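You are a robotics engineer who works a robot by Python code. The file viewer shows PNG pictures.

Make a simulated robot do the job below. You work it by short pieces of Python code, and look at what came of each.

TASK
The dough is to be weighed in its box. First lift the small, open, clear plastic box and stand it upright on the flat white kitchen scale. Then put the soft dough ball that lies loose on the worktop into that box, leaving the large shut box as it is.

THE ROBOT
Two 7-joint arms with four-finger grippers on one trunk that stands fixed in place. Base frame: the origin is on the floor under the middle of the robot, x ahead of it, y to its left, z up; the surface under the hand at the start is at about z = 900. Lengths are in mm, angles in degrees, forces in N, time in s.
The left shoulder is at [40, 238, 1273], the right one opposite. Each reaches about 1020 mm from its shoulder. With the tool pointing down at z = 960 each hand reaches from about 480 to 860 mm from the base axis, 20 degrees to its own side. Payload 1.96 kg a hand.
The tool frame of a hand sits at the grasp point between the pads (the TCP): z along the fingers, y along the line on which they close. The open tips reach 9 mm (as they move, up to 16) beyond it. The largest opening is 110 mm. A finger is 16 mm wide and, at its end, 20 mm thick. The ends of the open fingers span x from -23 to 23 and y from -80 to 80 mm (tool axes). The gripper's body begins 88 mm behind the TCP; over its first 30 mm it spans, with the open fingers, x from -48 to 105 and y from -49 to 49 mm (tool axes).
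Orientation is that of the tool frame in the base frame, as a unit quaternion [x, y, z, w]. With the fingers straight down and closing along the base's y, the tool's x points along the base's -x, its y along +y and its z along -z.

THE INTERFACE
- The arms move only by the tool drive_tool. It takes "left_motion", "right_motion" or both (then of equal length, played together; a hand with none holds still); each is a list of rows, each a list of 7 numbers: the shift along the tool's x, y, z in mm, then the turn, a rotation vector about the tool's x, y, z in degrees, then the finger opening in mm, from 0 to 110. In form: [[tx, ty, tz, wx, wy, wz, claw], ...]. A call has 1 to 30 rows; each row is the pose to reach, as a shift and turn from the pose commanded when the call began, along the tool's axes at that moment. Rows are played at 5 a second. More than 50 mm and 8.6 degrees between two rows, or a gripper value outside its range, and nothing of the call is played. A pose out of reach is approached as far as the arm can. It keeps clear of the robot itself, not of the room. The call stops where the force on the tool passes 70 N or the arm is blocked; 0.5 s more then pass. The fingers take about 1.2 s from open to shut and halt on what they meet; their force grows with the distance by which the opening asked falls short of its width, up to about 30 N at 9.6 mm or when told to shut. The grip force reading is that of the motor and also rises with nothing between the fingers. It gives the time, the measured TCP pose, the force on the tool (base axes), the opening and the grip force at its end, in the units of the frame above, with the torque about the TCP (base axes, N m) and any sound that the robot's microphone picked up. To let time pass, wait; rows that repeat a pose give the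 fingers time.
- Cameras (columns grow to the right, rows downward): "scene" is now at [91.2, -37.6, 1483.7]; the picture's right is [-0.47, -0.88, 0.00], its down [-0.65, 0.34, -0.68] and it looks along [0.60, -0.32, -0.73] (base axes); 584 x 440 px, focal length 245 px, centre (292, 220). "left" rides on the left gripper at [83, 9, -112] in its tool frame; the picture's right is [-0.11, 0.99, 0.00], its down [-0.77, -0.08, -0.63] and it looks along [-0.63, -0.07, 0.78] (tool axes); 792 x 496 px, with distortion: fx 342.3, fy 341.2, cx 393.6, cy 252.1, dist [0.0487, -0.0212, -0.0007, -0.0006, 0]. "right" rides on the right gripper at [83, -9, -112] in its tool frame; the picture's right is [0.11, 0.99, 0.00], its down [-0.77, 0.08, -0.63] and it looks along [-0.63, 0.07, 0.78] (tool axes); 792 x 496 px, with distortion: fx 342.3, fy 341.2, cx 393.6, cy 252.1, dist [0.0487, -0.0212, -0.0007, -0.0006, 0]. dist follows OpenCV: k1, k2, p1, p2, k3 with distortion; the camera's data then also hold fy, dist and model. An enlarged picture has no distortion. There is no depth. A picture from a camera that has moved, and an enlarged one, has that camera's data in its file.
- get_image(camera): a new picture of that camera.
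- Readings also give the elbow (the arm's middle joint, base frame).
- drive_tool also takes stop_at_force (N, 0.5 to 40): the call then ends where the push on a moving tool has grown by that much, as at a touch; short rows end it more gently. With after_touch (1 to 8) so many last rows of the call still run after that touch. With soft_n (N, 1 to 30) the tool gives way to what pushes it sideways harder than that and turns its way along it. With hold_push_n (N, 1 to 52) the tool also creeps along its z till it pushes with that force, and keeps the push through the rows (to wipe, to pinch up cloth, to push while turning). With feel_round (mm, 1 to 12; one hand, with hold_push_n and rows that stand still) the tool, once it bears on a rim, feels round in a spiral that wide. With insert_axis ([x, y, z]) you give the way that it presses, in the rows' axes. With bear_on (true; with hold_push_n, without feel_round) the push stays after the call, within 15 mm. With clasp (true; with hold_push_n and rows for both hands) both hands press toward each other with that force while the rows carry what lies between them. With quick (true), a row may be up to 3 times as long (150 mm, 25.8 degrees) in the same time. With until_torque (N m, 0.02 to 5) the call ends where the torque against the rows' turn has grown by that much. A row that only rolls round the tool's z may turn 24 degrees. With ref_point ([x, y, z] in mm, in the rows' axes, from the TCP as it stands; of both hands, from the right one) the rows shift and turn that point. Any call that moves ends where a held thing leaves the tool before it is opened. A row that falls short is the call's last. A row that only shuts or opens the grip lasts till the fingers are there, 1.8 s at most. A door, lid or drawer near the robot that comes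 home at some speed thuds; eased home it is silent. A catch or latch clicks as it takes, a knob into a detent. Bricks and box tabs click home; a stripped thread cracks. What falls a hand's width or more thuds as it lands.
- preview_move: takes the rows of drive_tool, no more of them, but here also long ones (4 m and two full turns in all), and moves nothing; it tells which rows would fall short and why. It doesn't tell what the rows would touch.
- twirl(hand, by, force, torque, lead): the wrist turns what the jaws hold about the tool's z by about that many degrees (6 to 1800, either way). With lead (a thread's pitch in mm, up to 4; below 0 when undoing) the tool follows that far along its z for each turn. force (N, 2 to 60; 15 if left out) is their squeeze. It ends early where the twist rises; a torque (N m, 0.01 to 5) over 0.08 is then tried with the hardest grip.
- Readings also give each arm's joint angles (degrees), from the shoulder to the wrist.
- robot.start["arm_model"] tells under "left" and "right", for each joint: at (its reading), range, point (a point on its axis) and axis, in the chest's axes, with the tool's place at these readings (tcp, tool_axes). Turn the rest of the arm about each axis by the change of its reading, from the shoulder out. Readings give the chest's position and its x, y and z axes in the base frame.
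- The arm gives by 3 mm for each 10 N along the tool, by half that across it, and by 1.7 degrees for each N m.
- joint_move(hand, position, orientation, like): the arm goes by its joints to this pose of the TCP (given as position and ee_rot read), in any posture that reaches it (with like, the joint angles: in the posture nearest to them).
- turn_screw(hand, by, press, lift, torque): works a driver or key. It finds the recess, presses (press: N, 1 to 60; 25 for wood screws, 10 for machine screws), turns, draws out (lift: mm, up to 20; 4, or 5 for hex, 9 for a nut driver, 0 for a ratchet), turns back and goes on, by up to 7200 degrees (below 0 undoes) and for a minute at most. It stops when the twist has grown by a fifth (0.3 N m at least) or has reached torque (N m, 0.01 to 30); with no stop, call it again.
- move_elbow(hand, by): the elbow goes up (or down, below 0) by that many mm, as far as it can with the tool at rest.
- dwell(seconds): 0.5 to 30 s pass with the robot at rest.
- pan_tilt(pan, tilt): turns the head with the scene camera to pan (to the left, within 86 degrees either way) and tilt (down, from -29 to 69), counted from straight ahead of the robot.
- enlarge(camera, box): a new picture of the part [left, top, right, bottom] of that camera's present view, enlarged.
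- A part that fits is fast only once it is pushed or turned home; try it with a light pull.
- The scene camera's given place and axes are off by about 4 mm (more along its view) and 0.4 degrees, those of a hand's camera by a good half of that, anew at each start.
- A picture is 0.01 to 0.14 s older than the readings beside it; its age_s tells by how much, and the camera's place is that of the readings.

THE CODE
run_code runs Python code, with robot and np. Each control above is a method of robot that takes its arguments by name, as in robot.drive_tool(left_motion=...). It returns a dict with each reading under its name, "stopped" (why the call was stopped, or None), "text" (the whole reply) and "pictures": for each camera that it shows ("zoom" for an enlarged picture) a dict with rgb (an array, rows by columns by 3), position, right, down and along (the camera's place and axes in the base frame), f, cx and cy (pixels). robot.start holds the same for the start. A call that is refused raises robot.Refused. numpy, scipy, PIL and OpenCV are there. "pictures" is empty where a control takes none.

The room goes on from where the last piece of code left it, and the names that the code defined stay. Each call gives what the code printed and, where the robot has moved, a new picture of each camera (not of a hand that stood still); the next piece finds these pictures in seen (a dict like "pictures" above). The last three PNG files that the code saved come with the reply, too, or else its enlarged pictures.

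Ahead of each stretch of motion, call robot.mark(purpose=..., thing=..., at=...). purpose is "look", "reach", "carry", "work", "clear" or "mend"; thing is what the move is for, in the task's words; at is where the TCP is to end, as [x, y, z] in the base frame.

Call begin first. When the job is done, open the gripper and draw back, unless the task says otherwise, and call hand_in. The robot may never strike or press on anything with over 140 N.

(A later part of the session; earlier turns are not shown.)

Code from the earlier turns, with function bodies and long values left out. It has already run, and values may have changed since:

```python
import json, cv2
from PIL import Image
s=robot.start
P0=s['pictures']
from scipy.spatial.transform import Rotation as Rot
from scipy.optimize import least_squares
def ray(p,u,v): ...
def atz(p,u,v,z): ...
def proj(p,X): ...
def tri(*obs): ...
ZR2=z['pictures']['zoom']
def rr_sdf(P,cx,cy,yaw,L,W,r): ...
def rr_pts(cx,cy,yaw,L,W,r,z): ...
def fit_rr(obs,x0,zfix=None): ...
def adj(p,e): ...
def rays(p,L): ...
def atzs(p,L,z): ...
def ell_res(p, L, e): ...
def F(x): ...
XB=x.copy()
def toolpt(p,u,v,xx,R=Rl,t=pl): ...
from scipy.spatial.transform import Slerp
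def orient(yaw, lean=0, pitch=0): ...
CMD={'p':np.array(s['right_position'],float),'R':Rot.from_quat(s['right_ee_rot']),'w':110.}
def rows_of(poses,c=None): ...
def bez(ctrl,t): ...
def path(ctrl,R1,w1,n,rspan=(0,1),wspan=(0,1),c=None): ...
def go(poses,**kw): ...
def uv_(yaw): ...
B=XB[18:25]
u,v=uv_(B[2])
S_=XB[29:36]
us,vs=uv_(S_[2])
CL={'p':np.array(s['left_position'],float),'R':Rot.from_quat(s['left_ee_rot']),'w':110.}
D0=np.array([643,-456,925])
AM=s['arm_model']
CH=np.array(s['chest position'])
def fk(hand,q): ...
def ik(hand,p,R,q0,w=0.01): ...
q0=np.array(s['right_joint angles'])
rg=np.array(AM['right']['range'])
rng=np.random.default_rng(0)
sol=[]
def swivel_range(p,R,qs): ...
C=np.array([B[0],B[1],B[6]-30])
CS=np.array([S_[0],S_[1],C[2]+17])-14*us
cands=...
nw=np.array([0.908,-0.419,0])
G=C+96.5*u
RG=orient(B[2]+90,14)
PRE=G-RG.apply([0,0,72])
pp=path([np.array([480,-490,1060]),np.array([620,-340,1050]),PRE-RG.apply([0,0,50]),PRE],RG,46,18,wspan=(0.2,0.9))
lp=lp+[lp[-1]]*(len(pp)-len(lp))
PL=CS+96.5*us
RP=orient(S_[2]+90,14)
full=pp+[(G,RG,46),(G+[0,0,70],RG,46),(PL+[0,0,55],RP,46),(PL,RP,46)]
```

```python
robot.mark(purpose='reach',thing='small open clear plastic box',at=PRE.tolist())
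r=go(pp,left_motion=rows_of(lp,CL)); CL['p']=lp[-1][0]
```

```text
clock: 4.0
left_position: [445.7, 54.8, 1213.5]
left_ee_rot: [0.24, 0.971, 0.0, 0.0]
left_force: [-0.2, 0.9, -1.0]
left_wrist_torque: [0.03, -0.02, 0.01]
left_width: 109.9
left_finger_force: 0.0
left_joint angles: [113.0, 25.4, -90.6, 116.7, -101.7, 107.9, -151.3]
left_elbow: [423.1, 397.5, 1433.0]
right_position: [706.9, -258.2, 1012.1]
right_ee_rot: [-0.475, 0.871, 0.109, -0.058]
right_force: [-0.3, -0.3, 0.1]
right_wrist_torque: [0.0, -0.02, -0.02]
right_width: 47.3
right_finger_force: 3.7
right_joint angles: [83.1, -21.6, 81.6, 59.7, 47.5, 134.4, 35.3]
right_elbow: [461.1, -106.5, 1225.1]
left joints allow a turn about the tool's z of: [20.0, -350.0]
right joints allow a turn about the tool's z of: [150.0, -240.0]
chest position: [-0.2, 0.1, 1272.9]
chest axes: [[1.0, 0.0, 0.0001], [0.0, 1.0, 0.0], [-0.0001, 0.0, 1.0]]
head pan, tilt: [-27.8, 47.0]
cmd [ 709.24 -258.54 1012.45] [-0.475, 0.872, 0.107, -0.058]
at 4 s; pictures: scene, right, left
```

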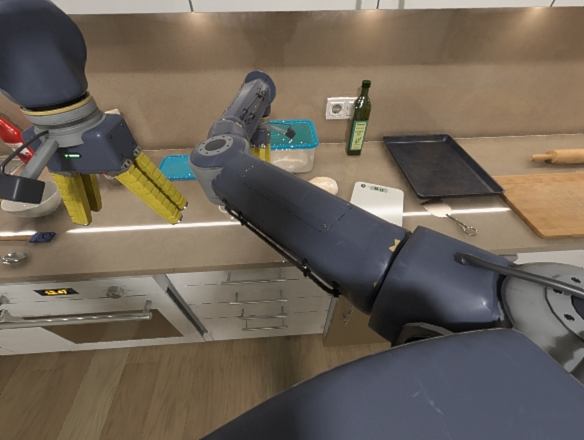

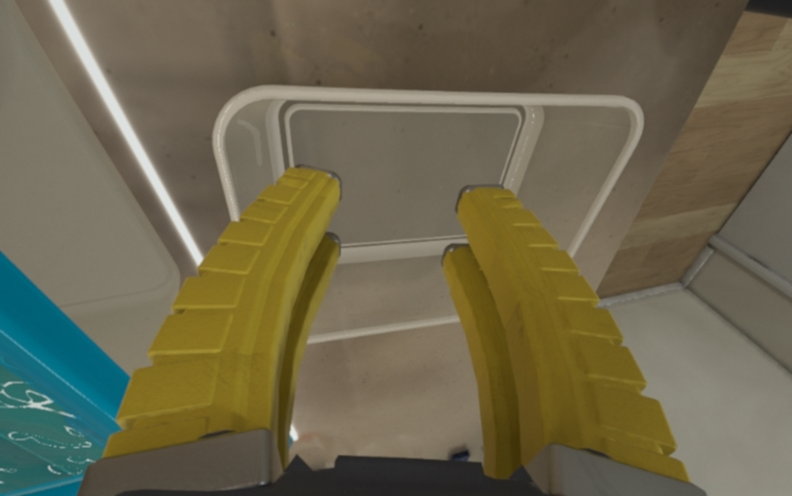

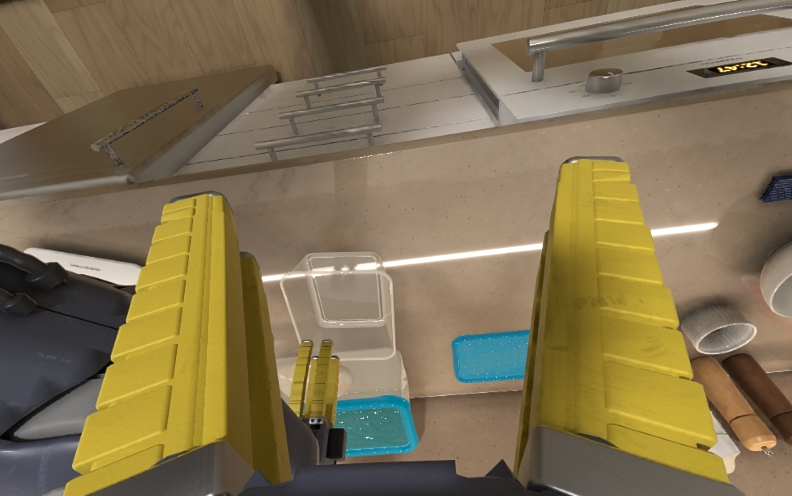

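```python
P1=dict(seen); r1=r
Rr=Rot.from_quat(r['right_ee_rot']).as_matrix(); pr=np.array(r['right_position'])
def overlay(p,curves,name,k=2):
    im=cv2.resize(np.ascontiguousarray(p['rgb']),None,fx=k,fy=k,interpolation=cv2.INTER_CUBIC)
    for X,col in curves:
        for a in proj(p,X): 
            if np.all(np.abs(a)<3000): cv2.circle(im,(int(a[0]*k),int(a[1]*k)),1,col,-1)
    Image.fromarray(im).save(name)
overlay(P1['right'],[(rr_pts(*B),(255,0,0)),(rr_pts(*B[:3],*XB[43:47]),(0,255,0))],'o1.png')
ZS1=robot.enlarge(camera='scene',box=[300,160,420,240])['pictures']['zoom']; Image.fromarray(ZS1['rgb']).resize((1168,880),Image.LANCZOS).save('zs1.png')
ZL1=robot.enlarge(camera='left',box=[260,240,440,400])['pictures']['zoom']; overlay(ZL1,[(rr_pts(*B),(255,0,0))],'zl1.png',1)
```

```text
at 4 s; pictures: o1.png, zs1.png, zl1.png
```

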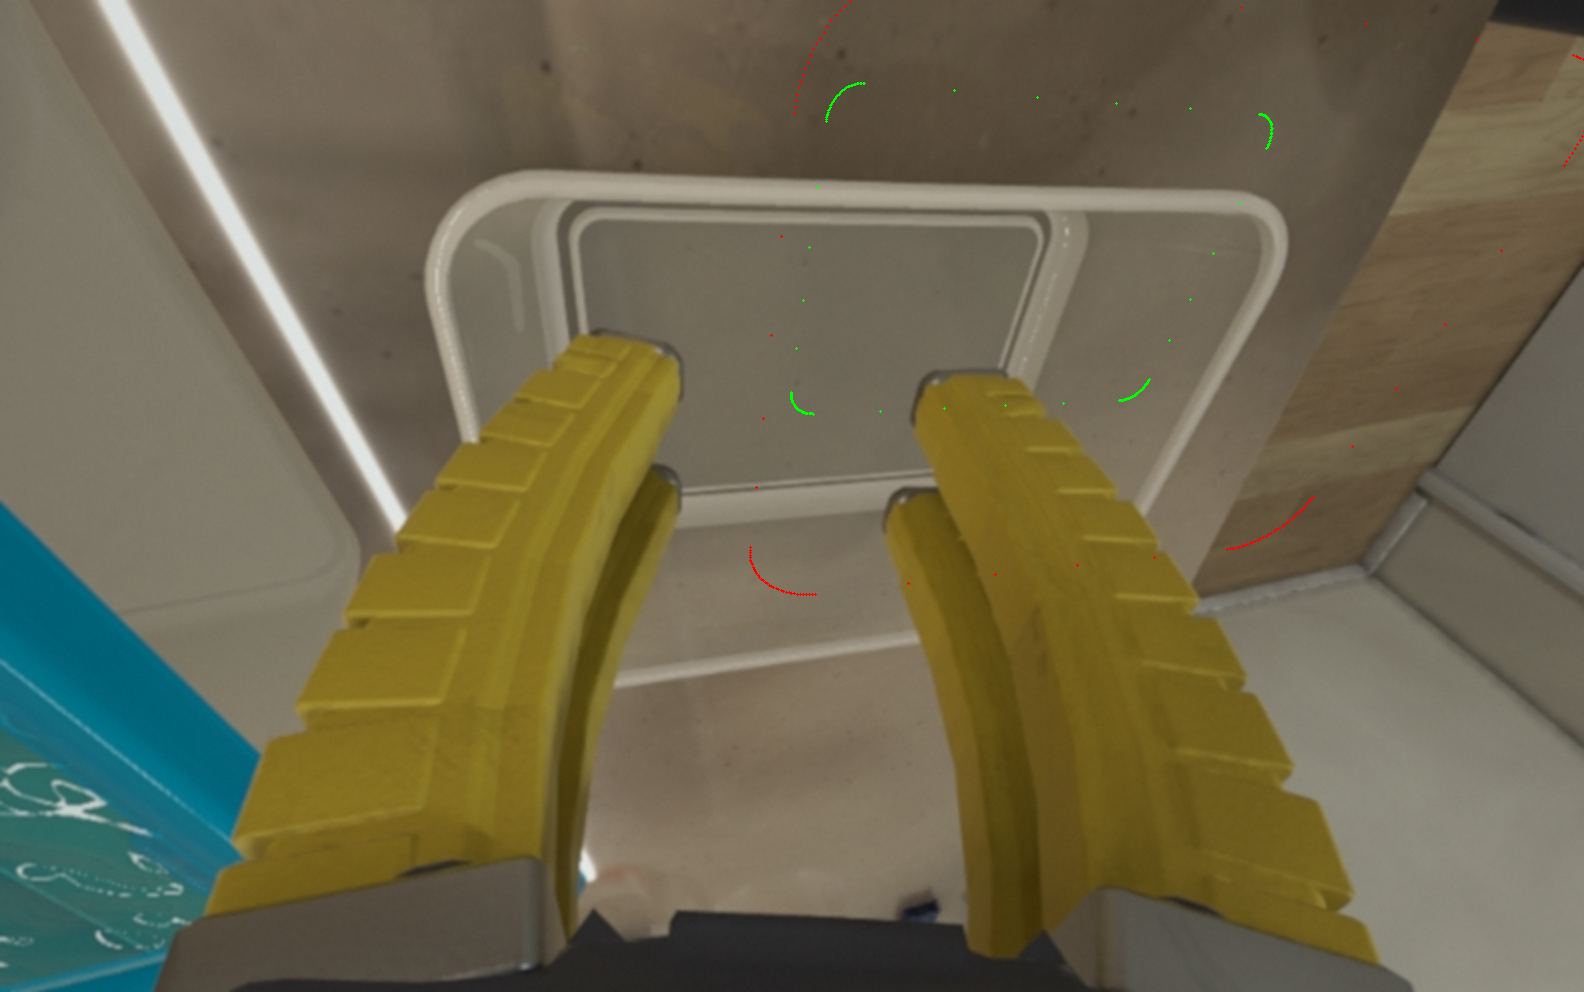

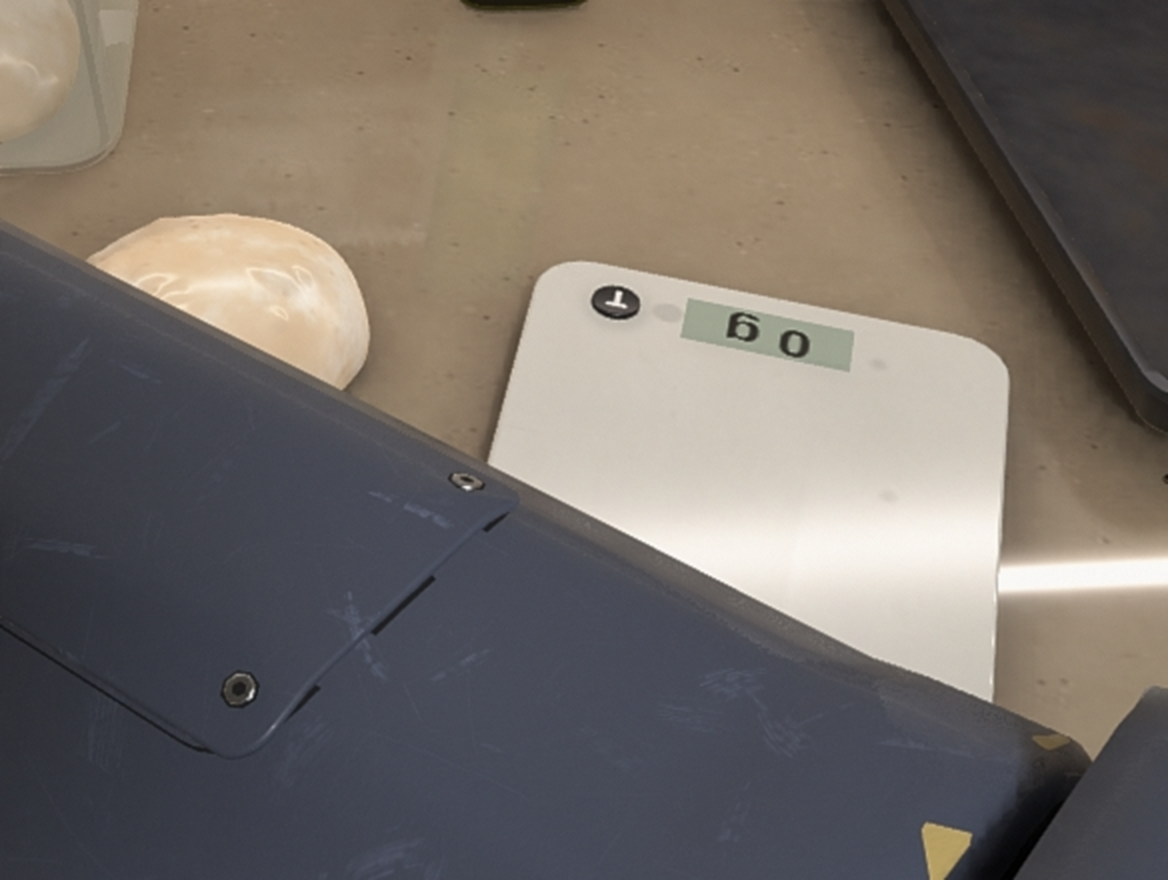

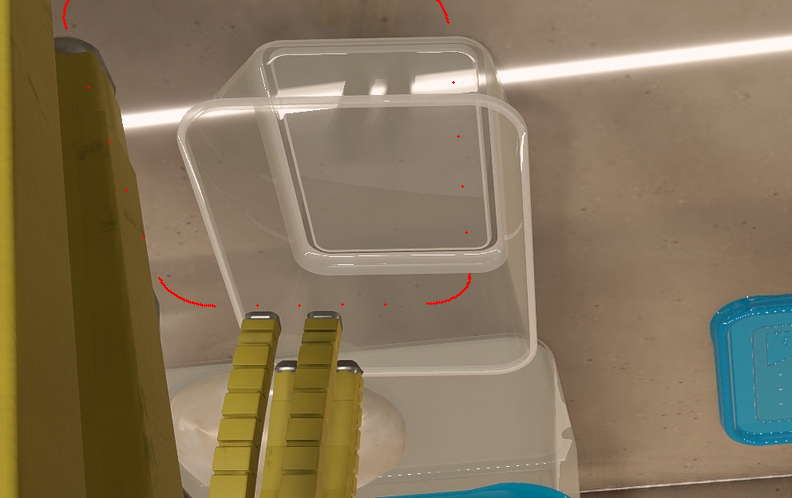

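```python
rimR1=[(a/2,b/2) for a,b in [(560,170),(800,178),(1000,184),(1230,190),(1272,205),(1288,245),(1265,305),(1200,420),(1150,508),(900,646),(760,668),(630,686),(462,435),(440,360),(425,280),(440,225),(490,182)]]
rimL1=[(220,98),(350,96),(470,94),(510,104),(528,135),(533,250),(537,345),(528,367),(500,374),(400,376),(238,315),(205,220),(177,135),(188,108)]
ringR1=[(a/2,b/2) for a,b in [(610,214),(800,217),(1015,221),(1040,240),(1005,360),(900,474),(700,491),(583,325),(575,240)]]
x,res=fit_rr([(P1['right'],rimR1),(ZL1,rimL1)],[690,-200,-33,214,161,23,973]); print(x,res.round(1))
for zz in (970,972.6,975):
    print(zz,fit_rr([(P1['right'],rimR1)],x,zz)[0],fit_rr([(ZL1,rimL1)],x,zz)[0])
print('ring',fit_rr([(P1['right'],ringR1)],[690,-200,-33,157,107,10,905],905)[0])
for uv in [(655,358),(600,460),(560,540),(530,620),(505,710),(497,850),(945,385),(995,480),(1040,590),(1075,720),(1100,880)]:
    print(uv,toolpt(P1['right'],uv[0]/2,uv[1]/2,23,Rr,pr))
for uv in [(680,385),(640,465),(605,550),(578,650),(558,760),(918,415),(965,540),(1010,660),(1036,800)]:
    print('x7',uv,toolpt(P1['right'],uv[0]/2,uv[1]/2,7,Rr,pr))
g=robot.get_image(camera='right'); print(g['text']); print(np.abs(g['pictures']['right']['rgb'].astype(int)-P1['right']['rgb']).mean())
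```

```text
[ 690.83 -204.91  -31.65  216.51  162.8    26.54  969.91] [-0.5 -0.5 -0.9 -1.5 -2.9 -2.2 -1.6 -1.5 -1.7  2.5  3.1  2.   0.3  0.7
  0.  -0.4 -0.7  2.6  1.4  0.5  0.3 -1.7 -2.6 -3.5 -0.  -0.  -0.3  1.9
  1.9  2.   3.4  0. ]
970 [ 692.84 -204.09  -32.04  215.46  164.48   28.14  970.  ] [ 688.92 -206.31  -32.16  217.6   162.02   23.11  970.  ]
972.6 [ 692.84 -206.6   -32.04  211.65  161.57   27.64  972.6 ] [ 686.63 -204.06  -32.16  216.01  160.83   22.94  972.6 ]
975 [ 692.84 -208.91  -32.04  208.14  158.89   27.18  975.  ] [ 684.52 -201.99  -32.16  214.54  159.74   22.79  975.  ]
ring [ 692.73 -206.26  -31.87  156.47  104.99   12.19  905.  ]
(655, 358) [ 23.   -26.11  -0.81]
(600, 460) [ 23.   -29.07 -32.28]
(560, 540) [ 23.   -30.26 -49.16]
(530, 620) [ 23.   -30.13 -61.83]
(505, 710) [ 23.   -29.22 -72.8 ]
(497, 850) [ 23.   -25.82 -85.36]
(945, 385) [23.   26.03 -0.39]
(995, 480) [ 23.    28.51 -28.74]
(1040, 590) [ 23.    28.71 -51.38]
(1075, 720) [ 23.    26.86 -69.87]
(1100, 880) [ 23.    23.69 -85.38]
x7 (680, 385) [  7.   -23.97  18.58]
x7 (640, 465) [  7.   -27.5  -11.12]
x7 (605, 550) [  7.   -29.04 -33.65]
x7 (578, 650) [  7.   -28.55 -52.86]
x7 (558, 760) [  7.   -27.07 -68.36]
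x7 (918, 415) [ 7.   27.13 15.39]
x7 (965, 540) [  7.    29.24 -24.42]
x7 (1010, 660) [  7.    30.47 -49.49]
x7 (1036, 800) [  7.    28.19 -69.88]
taken
9.016735737753883
at 4 s; pictures: none, as the robot has not moved
```

```python
B2=np.array([692,-206,-32,213,161.5,24,972.3])
g=robot.get_image(camera='right')['pictures']['right']
overlay(g,[(rr_pts(*B2),(255,0,0))],'o2.png',1)
# refine scale with the scene view
scS=[(a/2,b/2) for a,b in [(490,458),(512,370),(534,287),(550,267),(580,261),(700,283),(850,312),(965,336),(998,353),(1010,385),(1003,520),(995,690)]]
dS1=[(a/2,b/2) for a,b in [(90,257),(125,234),(160,217),(225,213),(290,223),(335,250),(360,290),(370,335),(362,368),(345,388)]]
feat=[((341,365),(308,151)),((213,287),(425,186)),((311,331),(340.5,168.5)),((298,364),(344.5,149)),((201,323),(427,165.5))]
def F2(x):
    eR,eS=x[6:12],x[12:18]; sc=x[29:36]; d=x[36:43]
    q=adj(ZS1,eS); qr=adj(ZR2,eR)
    ex=[(atz(qr,*a,sc[6])-atz(q,*b,sc[6]))[:2] for a,b in feat]
    return np.r_[F(x),rr_sdf(atzs(q,scS,sc[6]),*sc[:6]),ell_res(q,dS1,d)/1.5,np.ravel(ex)]
rr=least_squares(F2,XB); X2=rr.x
print('box',X2[18:25],'ring',X2[43:47],'\nscale',X2[29:36],'\ndough',X2[36:43],'\n',X2[:18],np.abs(rr.fun).max())
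S_=X2[29:36]; us,vs=uv_(S_[2]); u,v=uv_(B2[2])
Tb=atz(adj(ZR2,X2[6:12]),341,365,S_[6]); print('T',(Tb[:2]-S_[:2])@us[:2],(Tb[:2]-S_[:2])@vs[:2])
LEAN=25
RG=orient(B2[2],LEAN); G=np.array([B2[0],B2[1],934])-68.4*v-RG.apply([0,0,10])
PRE=G+np.array([0,0,72])-17*v
RP=orient(S_[2],LEAN); CS=np.array([S_[0],S_[1],0])-14*us; PL=CS+[0,0,934+17]-68.4*vs-RP.apply([0,0,10])
print(G,PRE,PL)
pp=path([(CMD['p']+PRE)/2+[0,0,12],PRE],RG,46,17)
full=pp+[(G,RG,46),(G+[0,0,75],RG,46),(PL+[0,0,55],RP,46),(PL,RP,46),(PL+[0,0,80],RP,46),(D0+[0,0,100],orient(43),110),(D0,orient(43),110),(D0+[0,0,130],orient(43),110),(CS+[0,0,1060],orient(43),110),(CS+[0,0,945],orient(43),110)]
print(robot.preview_move(right_motion=rows_of(full))['text'])
print(max(np.degrees((a[1].inv()*b[1]).magnitude()) for a,b in zip(pp[:-1],pp[1:])))
```

```text
box [ 613.13 -196.79  -32.87  213.63  161.46   23.75  973.3 ] ring [156.95 107.67   9.9  906.4 ] 
scale [ 474.62 -557.1   -47.33  218.55  168.85   21.02  920.13] 
dough [ 642.72 -455.3   912.66   62.8    57.4    53.52   26.63] 
 [ 0.99 -3.71  1.03  0.11  0.    0.47 -1.95  2.89  0.74  0.16  0.32  0.11
  2.95  2.51  2.97  0.41  0.43 -0.7 ] 2.8811327089889573
T 86.55369527290837 54.470909973311805
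[ 653.51 -267.59  943.06] [ 644.51 -282.01 1015.06] [ 411.73 -596.04  960.06]
every row is in reach
7.90390252196912
at 4 s; pictures: scene, o2.png
```

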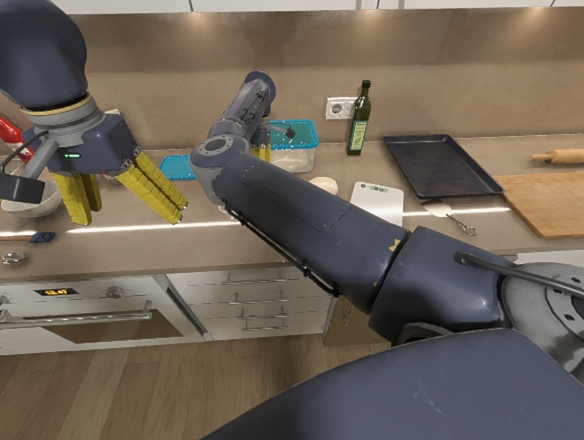

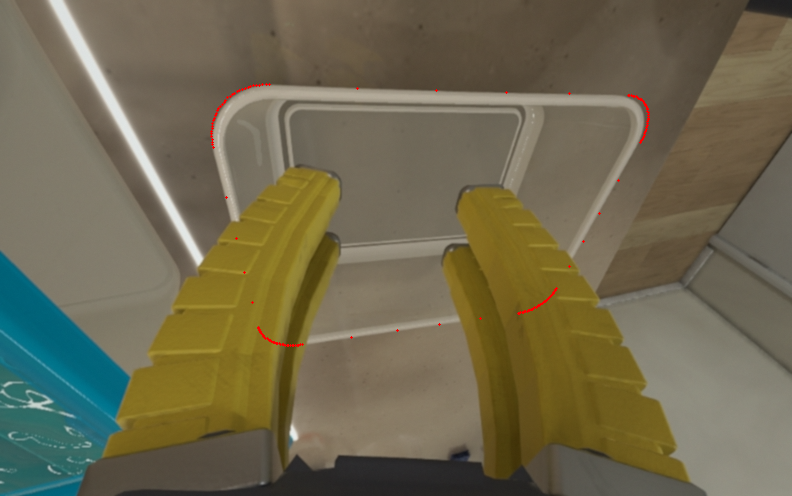

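```python
robot.mark(purpose='reach',thing='small open clear plastic box',at=PRE.tolist())
r=go(pp)
P2=r['pictures']; print(P2.keys())
overlay(P2['right'],[(rr_pts(*B2),(255,0,0)),(rr_pts(*B2[:3],157,106,10,905),(0,255,0))],'o2.png',2)
```

```text
clock: 9.3
left_position: [445.8, 54.8, 1213.5]
left_ee_rot: [0.24, 0.971, 0.0, 0.0]
left_force: [-0.4, -0.2, -0.3]
left_wrist_torque: [0.0, 0.0, -0.03]
left_width: 109.9
left_finger_force: 0.0
left_joint angles: [113.0, 25.4, -90.7, 116.7, -101.7, 107.9, -151.3]
left_elbow: [423.1, 397.5, 1433.0]
right_position: [642.1, -281.3, 1014.9]
right_ee_rot: [0.269, 0.939, 0.209, 0.058]
right_force: [-0.4, -0.5, -0.2]
right_wrist_torque: [-0.01, 0.0, -0.02]
right_width: 47.3
right_finger_force: 3.3
right_joint angles: [106.1, -23.3, 122.5, 98.6, 69.6, 94.5, 108.7]
right_elbow: [446.2, -89.7, 1372.0]
right joints allow a turn about the tool's z of: [60.0, -290.0]
chest position: [-0.1, -0.0, 1272.9]
chest axes: [[1.0, 0.0, 0.0], [0.0, 1.0, 0.0], [0.0, 0.0, 1.0]]
head pan, tilt: [-27.8, 47.0]
cmd [ 644.51 -282.01 1015.06] [0.269, 0.938, 0.208, 0.06]
dict_keys([])
Traceback (most recent call last):
  File "code16", line 5, in <module>
    overlay(P2['right'],[(rr_pts(*B2),(255,0,0)),(rr_pts(*B2[:3],157,106,10,905),(0,255,0))],'o2.png',2)
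            ~~^^^^^^^^^
KeyError: 'right'
at 9 s; pictures: scene, right
```

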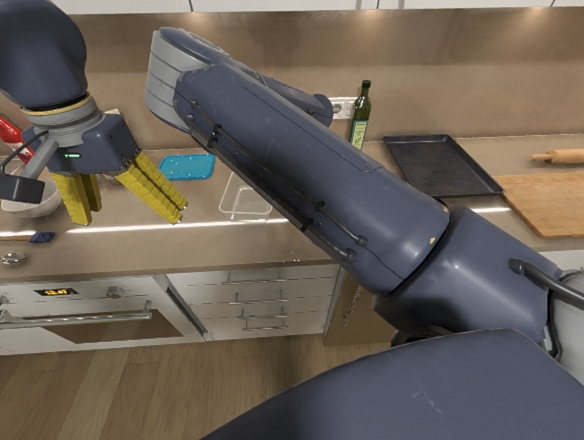

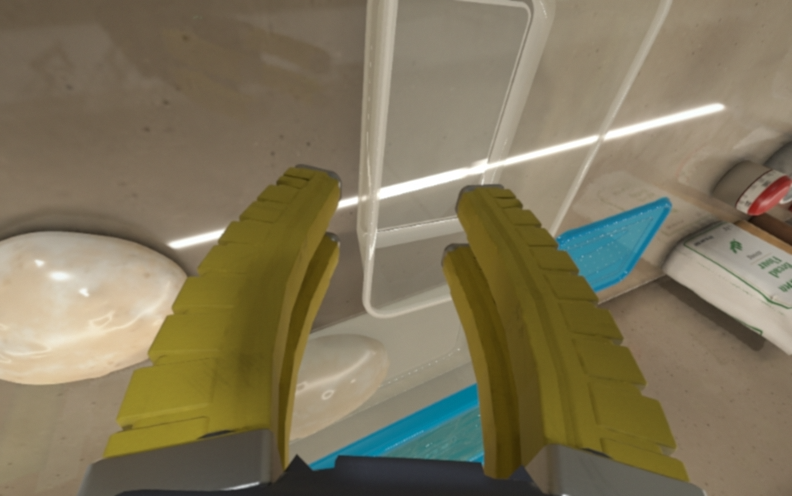

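```python
P2=dict(seen)
overlay(P2['right'],[(rr_pts(*B2),(255,0,0)),(rr_pts(*B2[:3],157,106,10,905),(0,255,0))],'o2.png',2)
pp=path([G],RG,46,7)
print(robot.preview_move(right_motion=rows_of(pp))['text'])
```

```text
every row is in reach
at 9 s; pictures: scene, o2.png
```

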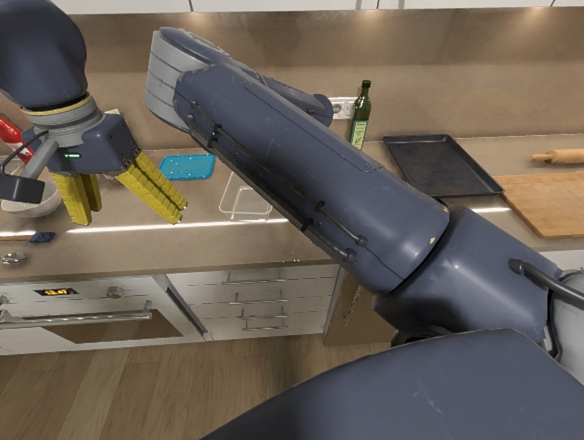

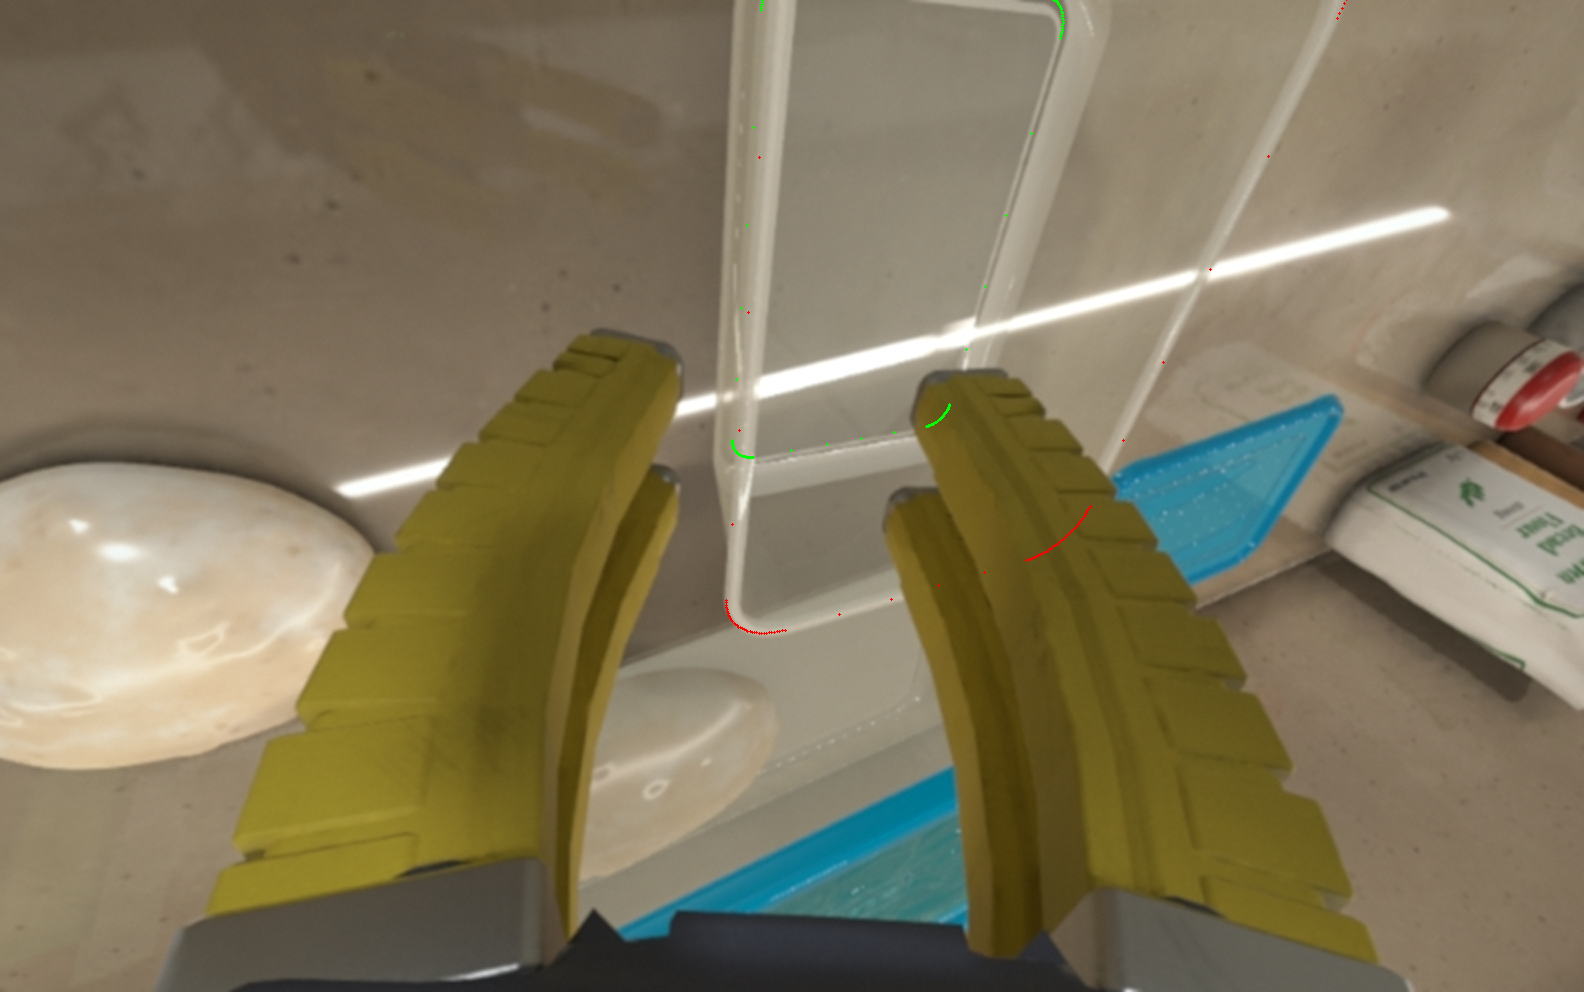

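```python
robot.mark(purpose='reach',thing='small open clear plastic box',at=G.tolist())
pp=path([G],RG,34,7,wspan=(0.6,1))
r=go(pp+[(G,RG,0)])
```

```text
clock: 12.0
left_position: [445.8, 54.8, 1213.4]
left_ee_rot: [0.24, 0.971, 0.0, 0.0]
left_force: [0.5, -0.1, -0.2]
left_wrist_torque: [0.0, 0.02, 0.05]
left_width: 109.9
left_finger_force: 0.0
left_joint angles: [113.0, 25.4, -90.6, 116.7, -101.7, 107.9, -151.3]
left_elbow: [423.1, 397.5, 1433.0]
right_position: [650.9, -266.6, 941.4]
right_ee_rot: [0.27, 0.939, 0.208, 0.056]
right_force: [0.0, -0.5, 0.0]
right_wrist_torque: [-0.02, 0.01, 0.0]
right_width: 0.8
right_finger_force: 26.3
right_joint angles: [98.6, -23.7, 123.2, 94.7, 77.3, 90.7, 110.4]
right_elbow: [453.0, -86.1, 1316.8]
right joints allow a turn about the tool's z of: [60.0, -290.0]
chest position: [-0.1, -0.0, 1272.9]
chest axes: [[1.0, 0.0, 0.0], [0.0, 1.0, 0.0], [0.0, 0.0, 1.0]]
head pan, tilt: [-27.8, 47.0]
cmd [ 653.51 -267.59  943.06] [0.269, 0.938, 0.208, 0.06]
at 12 s; pictures: scene, right
```

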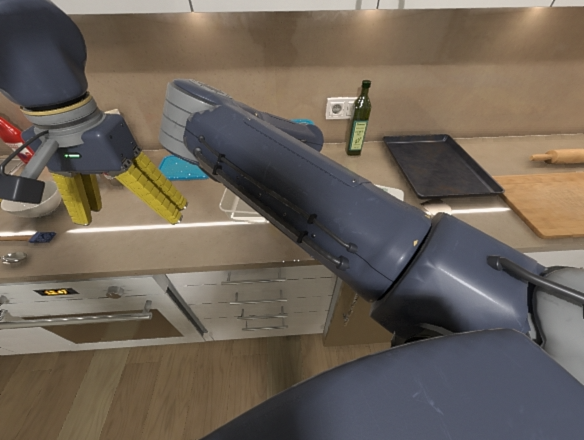

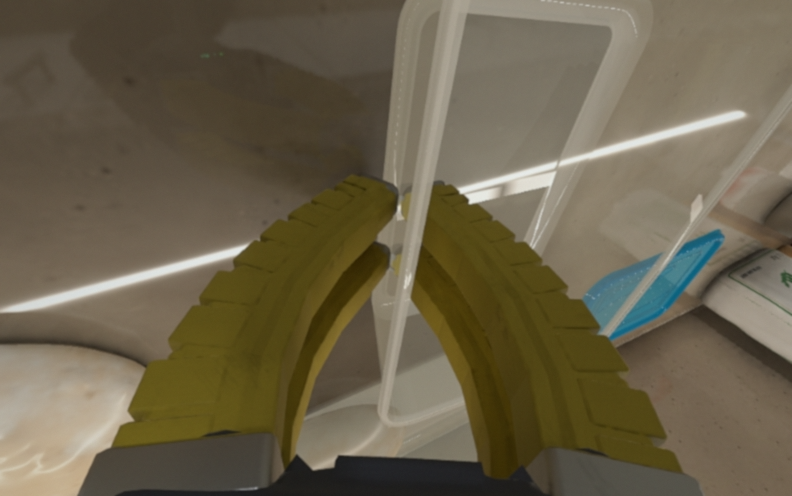

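```python
P3=dict(seen); r3=r
def dense(X,n=6): return np.concatenate([np.linspace(a,b,n) for a,b in zip(X[:-1],X[1:])])
def front(p,X): 
    d=X-p['position']; return X[(d@p['along'])/np.linalg.norm(d,axis=1)>0.58]
overlay(P3['right'],[(front(P3['right'],dense(rr_pts(*B2))),(255,0,0)),(front(P3['right'],dense(rr_pts(*B2[:3],157,106,10,905))),(0,255,0))],'o3.png',2)
ZL3=robot.enlarge(camera='left',box=[260,240,440,400])['pictures']['zoom']; overlay(ZL3,[(dense(rr_pts(686.63,-204.06,-32.16,216.01,160.83,22.94,972.6),2),(255,0,0))],'zl3.png',1)
```

```text
at 12 s; pictures: o3.png, zl3.png
```

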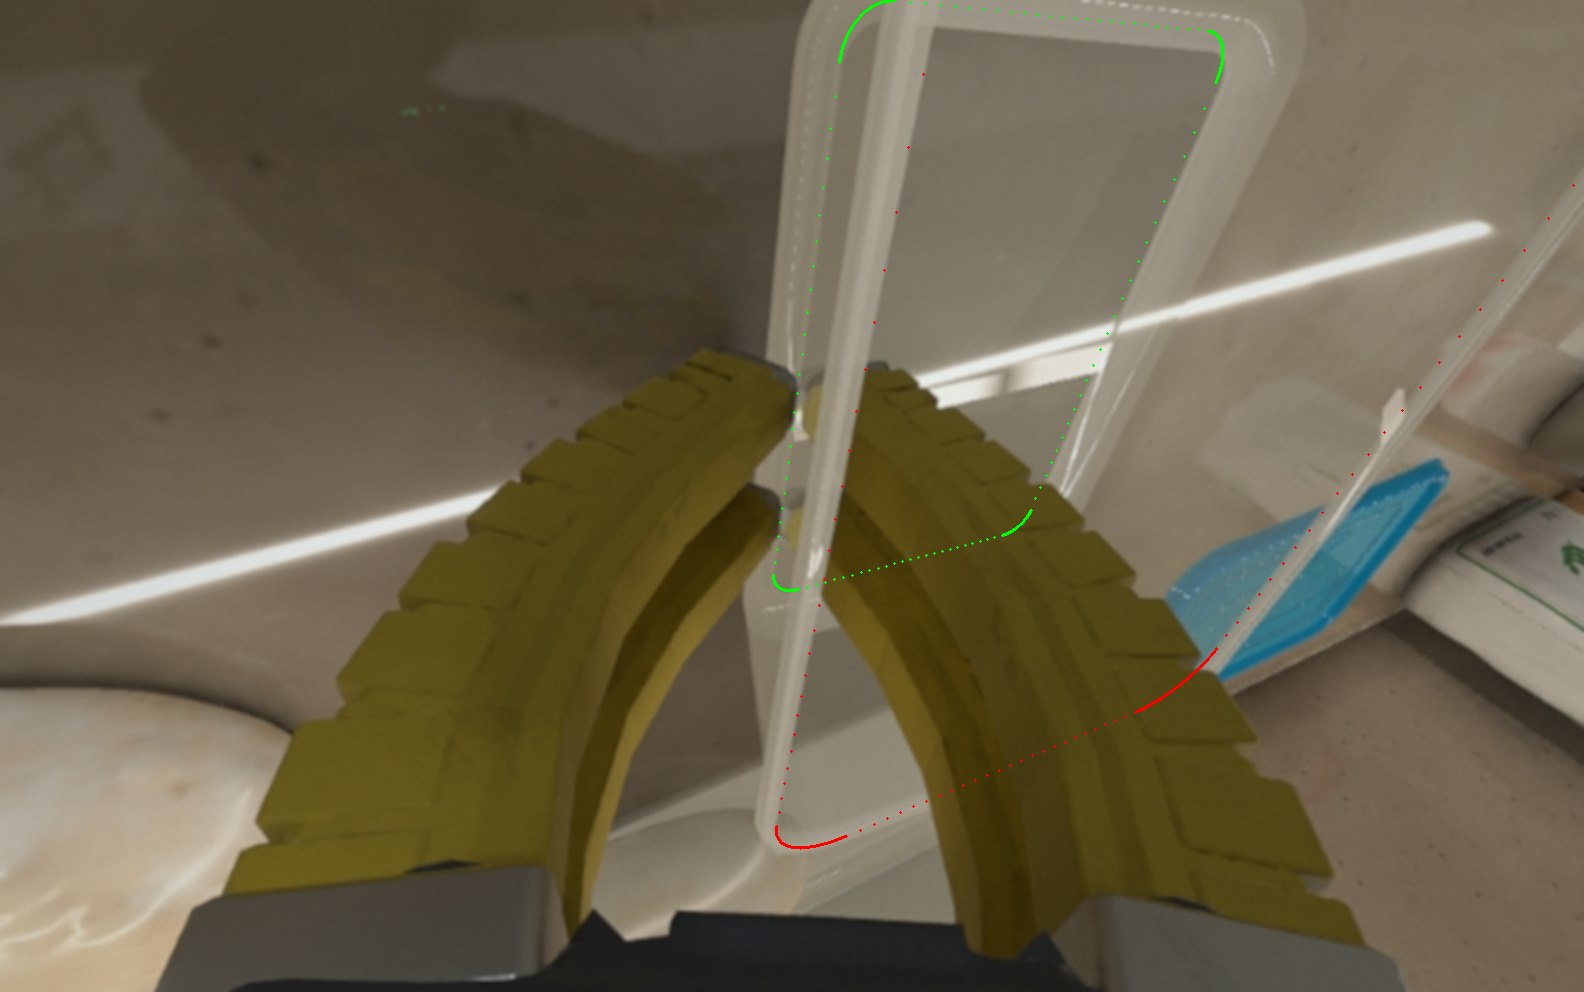

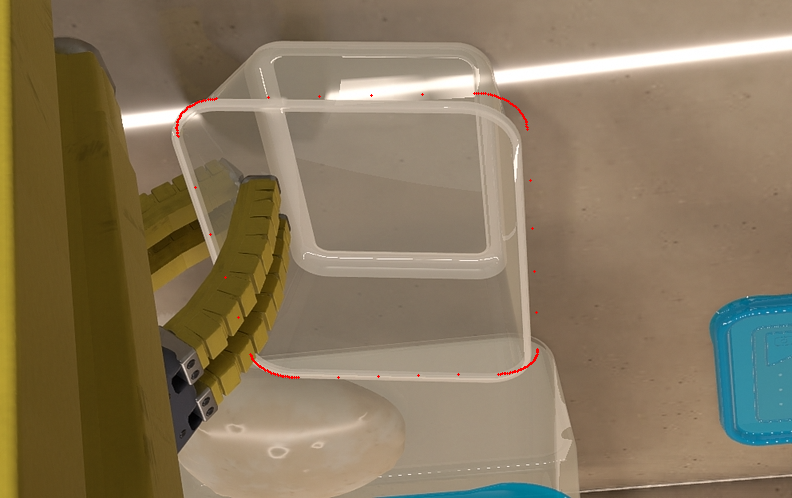

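```python
HOV=PL+[0,0,36]
pp=path([G+[0,0,120]-8*v,G+[0,0,100]-30*v,HOV+[0,0,55],HOV],RP,0,18)
print(np.array([p for p,_,_ in pp]).round(0))
t=robot.preview_move(right_motion=rows_of(pp))['text']; print(t)
if 'every row' in t:
    robot.mark(purpose='carry',thing='small open clear plastic box',at=HOV.tolist())
    r=go(pp)
```

```text
[[ 653. -268.  947.]
 [ 653. -269.  959.]
 [ 651. -271.  978.]
 [ 646. -278. 1002.]
 [ 634. -295. 1022.]
 [ 616. -321. 1033.]
 [ 594. -350. 1039.]
 [ 571. -381. 1041.]
 [ 548. -413. 1041.]
 [ 524. -445. 1040.]
 [ 501. -476. 1037.]
 [ 479. -505. 1034.]
 [ 459. -532. 1029.]
 [ 442. -556. 1024.]
 [ 427. -575. 1017.]
 [ 417. -589. 1009.]
 [ 412. -595. 1000.]
 [ 412. -596.  996.]]
every row is in reach
clock: 16.1
left_position: [445.7, 54.7, 1213.5]
left_ee_rot: [0.24, 0.971, 0.0, 0.0]
left_force: [0.0, 0.0, 0.1]
left_wrist_torque: [-0.02, -0.05, -0.01]
left_width: 109.9
left_finger_force: 0.1
left_joint angles: [113.0, 25.4, -90.7, 116.7, -101.7, 107.9, -151.3]
left_elbow: [423.1, 397.5, 1433.0]
right_position: [408.5, -594.3, 995.7]
right_ee_rot: [0.391, 0.895, 0.198, 0.084]
right_force: [-0.2, -0.3, -1.2]
right_wrist_torque: [-0.05, 0.05, -0.02]
right_width: 0.8
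right_finger_force: 26.5
right_joint angles: [110.4, 17.1, 117.6, 107.8, 60.1, 91.6, 80.1]
right_elbow: [433.1, -396.4, 1401.3]
right joints allow a turn about the tool's z of: [130.0, -360.0]
chest position: [-0.2, -0.1, 1272.9]
chest axes: [[1.0, 0.0, 0.0], [0.0, 1.0, 0.0001], [0.0, -0.0001, 1.0]]
head pan, tilt: [-27.8, 47.0]
cmd [ 411.73 -596.04  996.06] [0.392, 0.894, 0.198, 0.087]
at 16 s; pictures: scene, right
```

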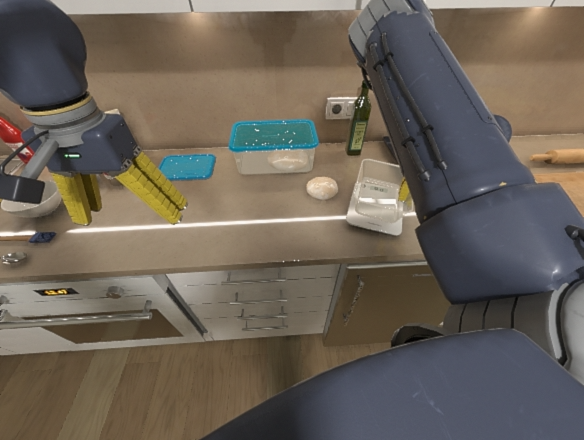

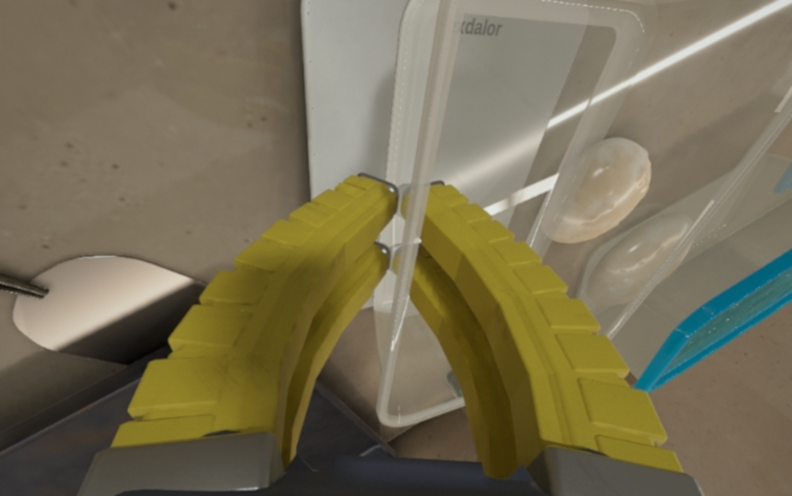

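```python
P4=dict(seen); r4=r
overlay(P4['right'],[(front(P4['right'],dense(rr_pts(*S_))),(255,0,0))],'o4.png',2)
ZS4=robot.enlarge(camera='scene',box=[330,150,430,245])['pictures']['zoom']; overlay(adj(ZS4,X2[12:18]),[(dense(rr_pts(*S_),3),(255,0,0))],'zs4.png',2)
ZSd=robot.enlarge(camera='scene',box=[286,160,360,215])['pictures']['zoom']
ZRd=robot.enlarge(camera='right',box=[520,125,680,255])['pictures']['zoom']
im=np.zeros((498,792+584,3),np.uint8); im[:ZRd['rgb'].shape[0],:792]=ZRd['rgb']; im[:440,792:]=ZSd['rgb']; Image.fromarray(im).save('d.png')
```

```text
at 16 s; pictures: o4.png, zs4.png, d.png
```

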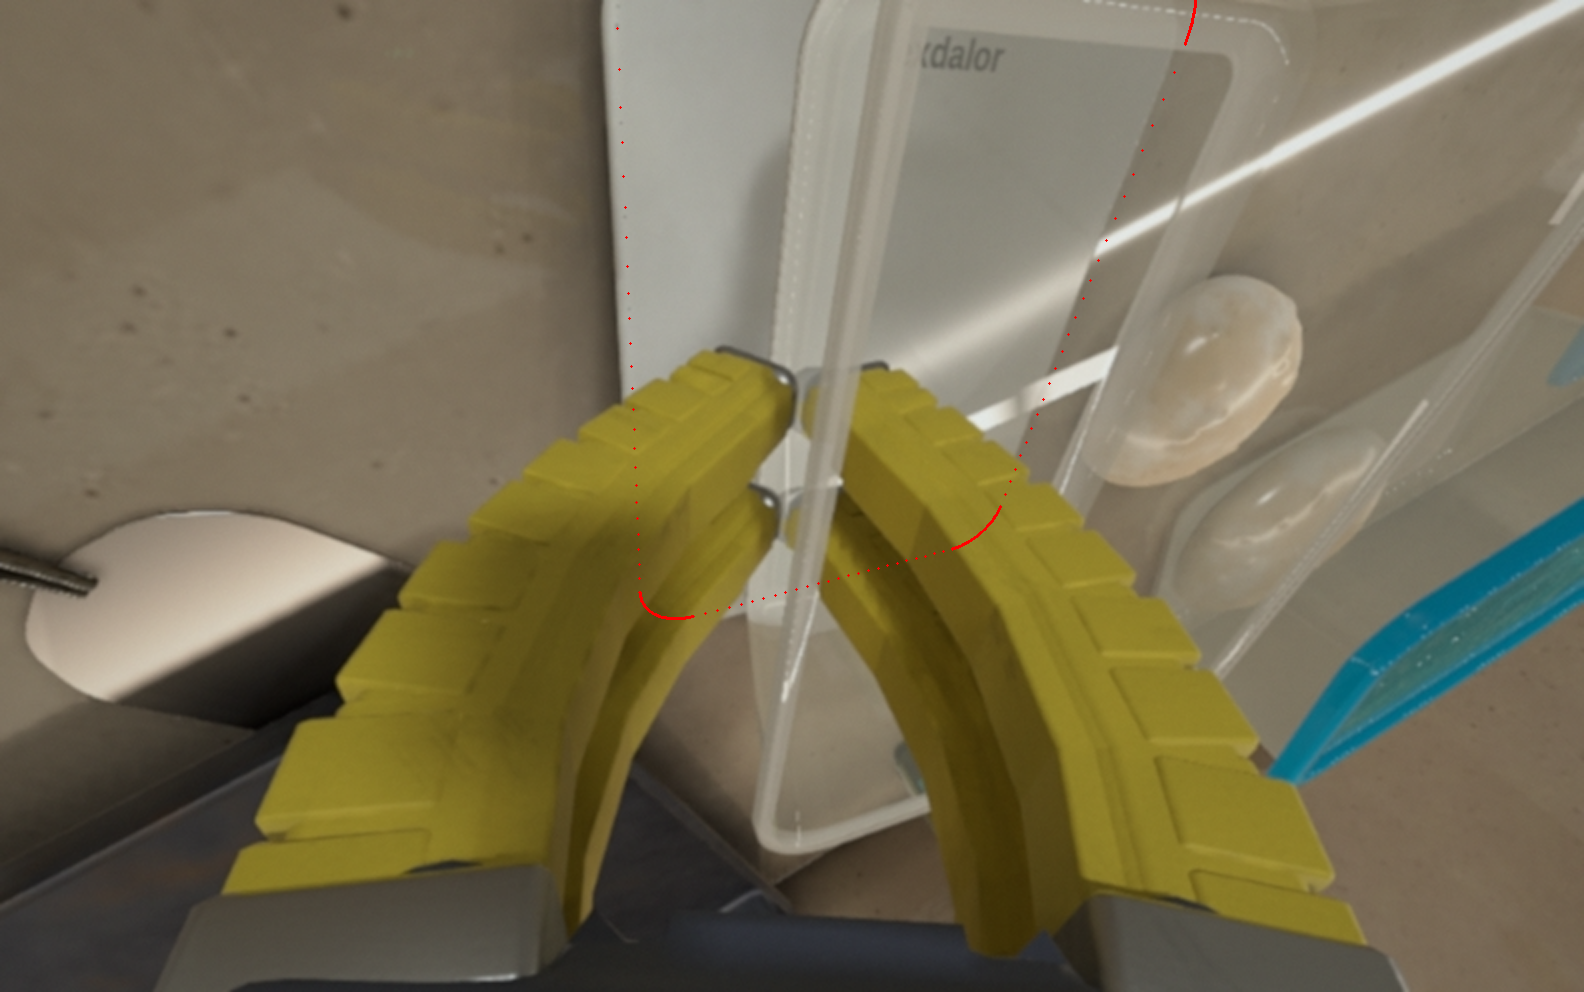

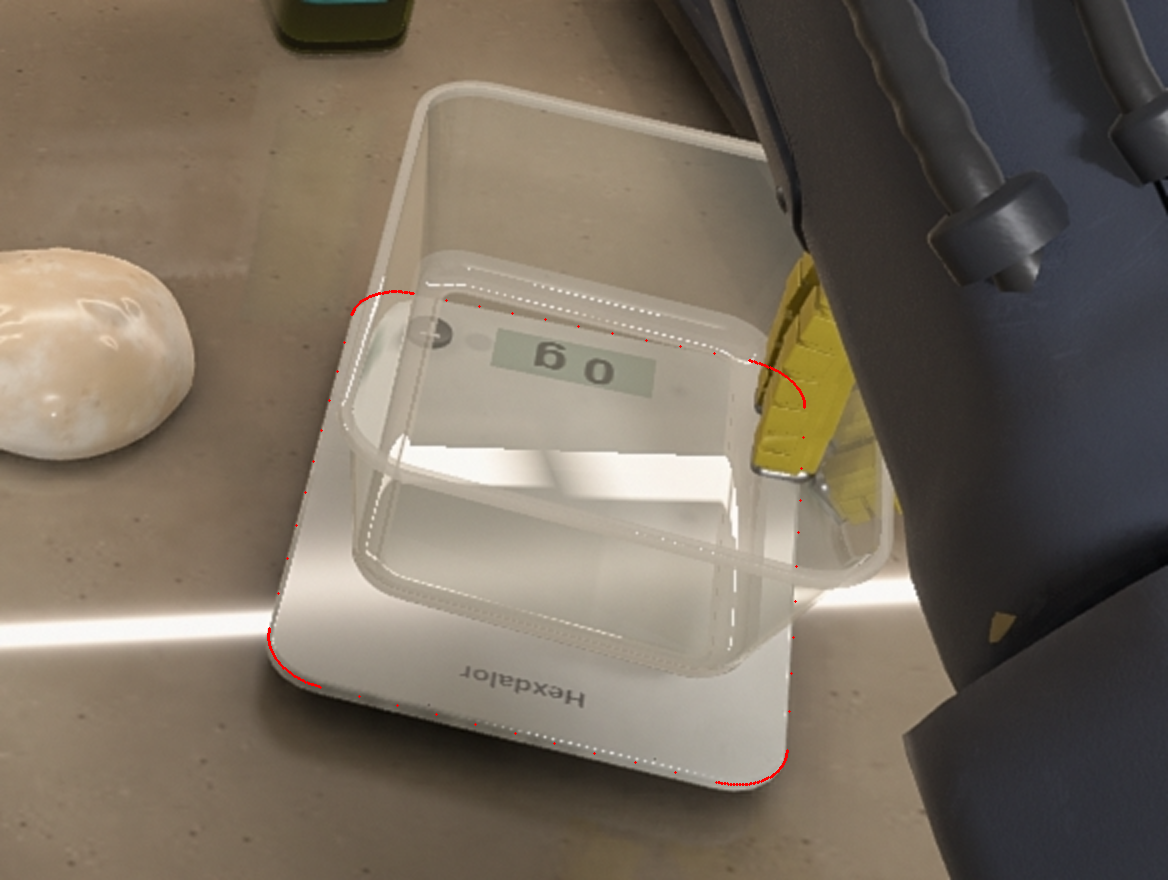

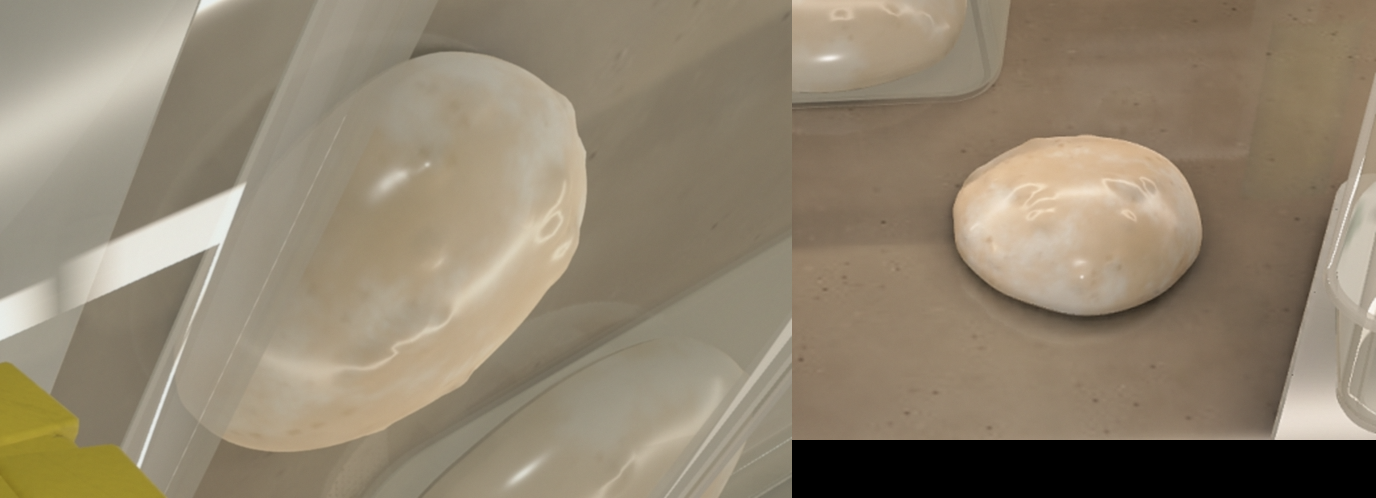

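```python
RP2=orient(S_[2],23)
tgt=PL+[0,0,-5]
robot.mark(purpose='carry',thing='small open clear plastic box',at=PL.tolist())
zs=[991,983,975,969,965,963,961.5,960,958.5,957,955.5]
sl=Slerp([0,1],Rot.concatenate([RP,RP2]))
pp=[(np.r_[PL[:2],z],sl(min(1,(i+1)/4)),0) for i,z in enumerate(zs)]
r=go(pp,stop_at_force=2.5)
ZS5=robot.enlarge(camera='scene',box=[330,150,430,245])['pictures']['zoom']; overlay(adj(ZS5,X2[12:18]),[(dense(rr_pts(*CS[:2],S_[2],213.6,161.5,24,991),3),(255,0,0))],'zs5.png',2)
```

```text
clock: 19.2
left_position: [445.7, 54.8, 1213.5]
left_ee_rot: [0.24, 0.971, 0.0, 0.0]
left_force: [-0.2, -1.0, -0.2]
left_wrist_torque: [0.01, 0.01, -0.01]
left_width: 109.9
left_finger_force: 0.1
left_joint angles: [113.0, 25.4, -90.7, 116.7, -101.7, 107.9, -151.3]
left_elbow: [423.1, 397.5, 1433.0]
right_position: [409.4, -593.4, 959.0]
right_ee_rot: [0.393, 0.898, 0.184, 0.079]
right_force: [-0.4, 0.3, 1.0]
right_wrist_torque: [-0.04, 0.01, 0.0]
right_width: 1.1
right_finger_force: 26.0
right_joint angles: [105.9, 16.9, 119.8, 106.8, 64.6, 89.7, 79.9]
right_elbow: [442.7, -396.3, 1369.2]
right joints allow a turn about the tool's z of: [130.0, -310.0]
chest position: [-0.1, -0.0, 1272.9]
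chest axes: [[1.0, 0.0, 0.0], [0.0, 1.0, 0.0], [0.0, 0.0, 1.0]]
head pan, tilt: [-27.8, 47.0]
stopped in row 11 (right hand): the force on the tool changed by as much as was asked; the commanded pose now lies on the row's line, as far along as the tool got
cmd [ 409.4 -593.4  959. ] [0.393, 0.898, 0.184, 0.079]
at 19 s; pictures: scene, right, zs5.png
```

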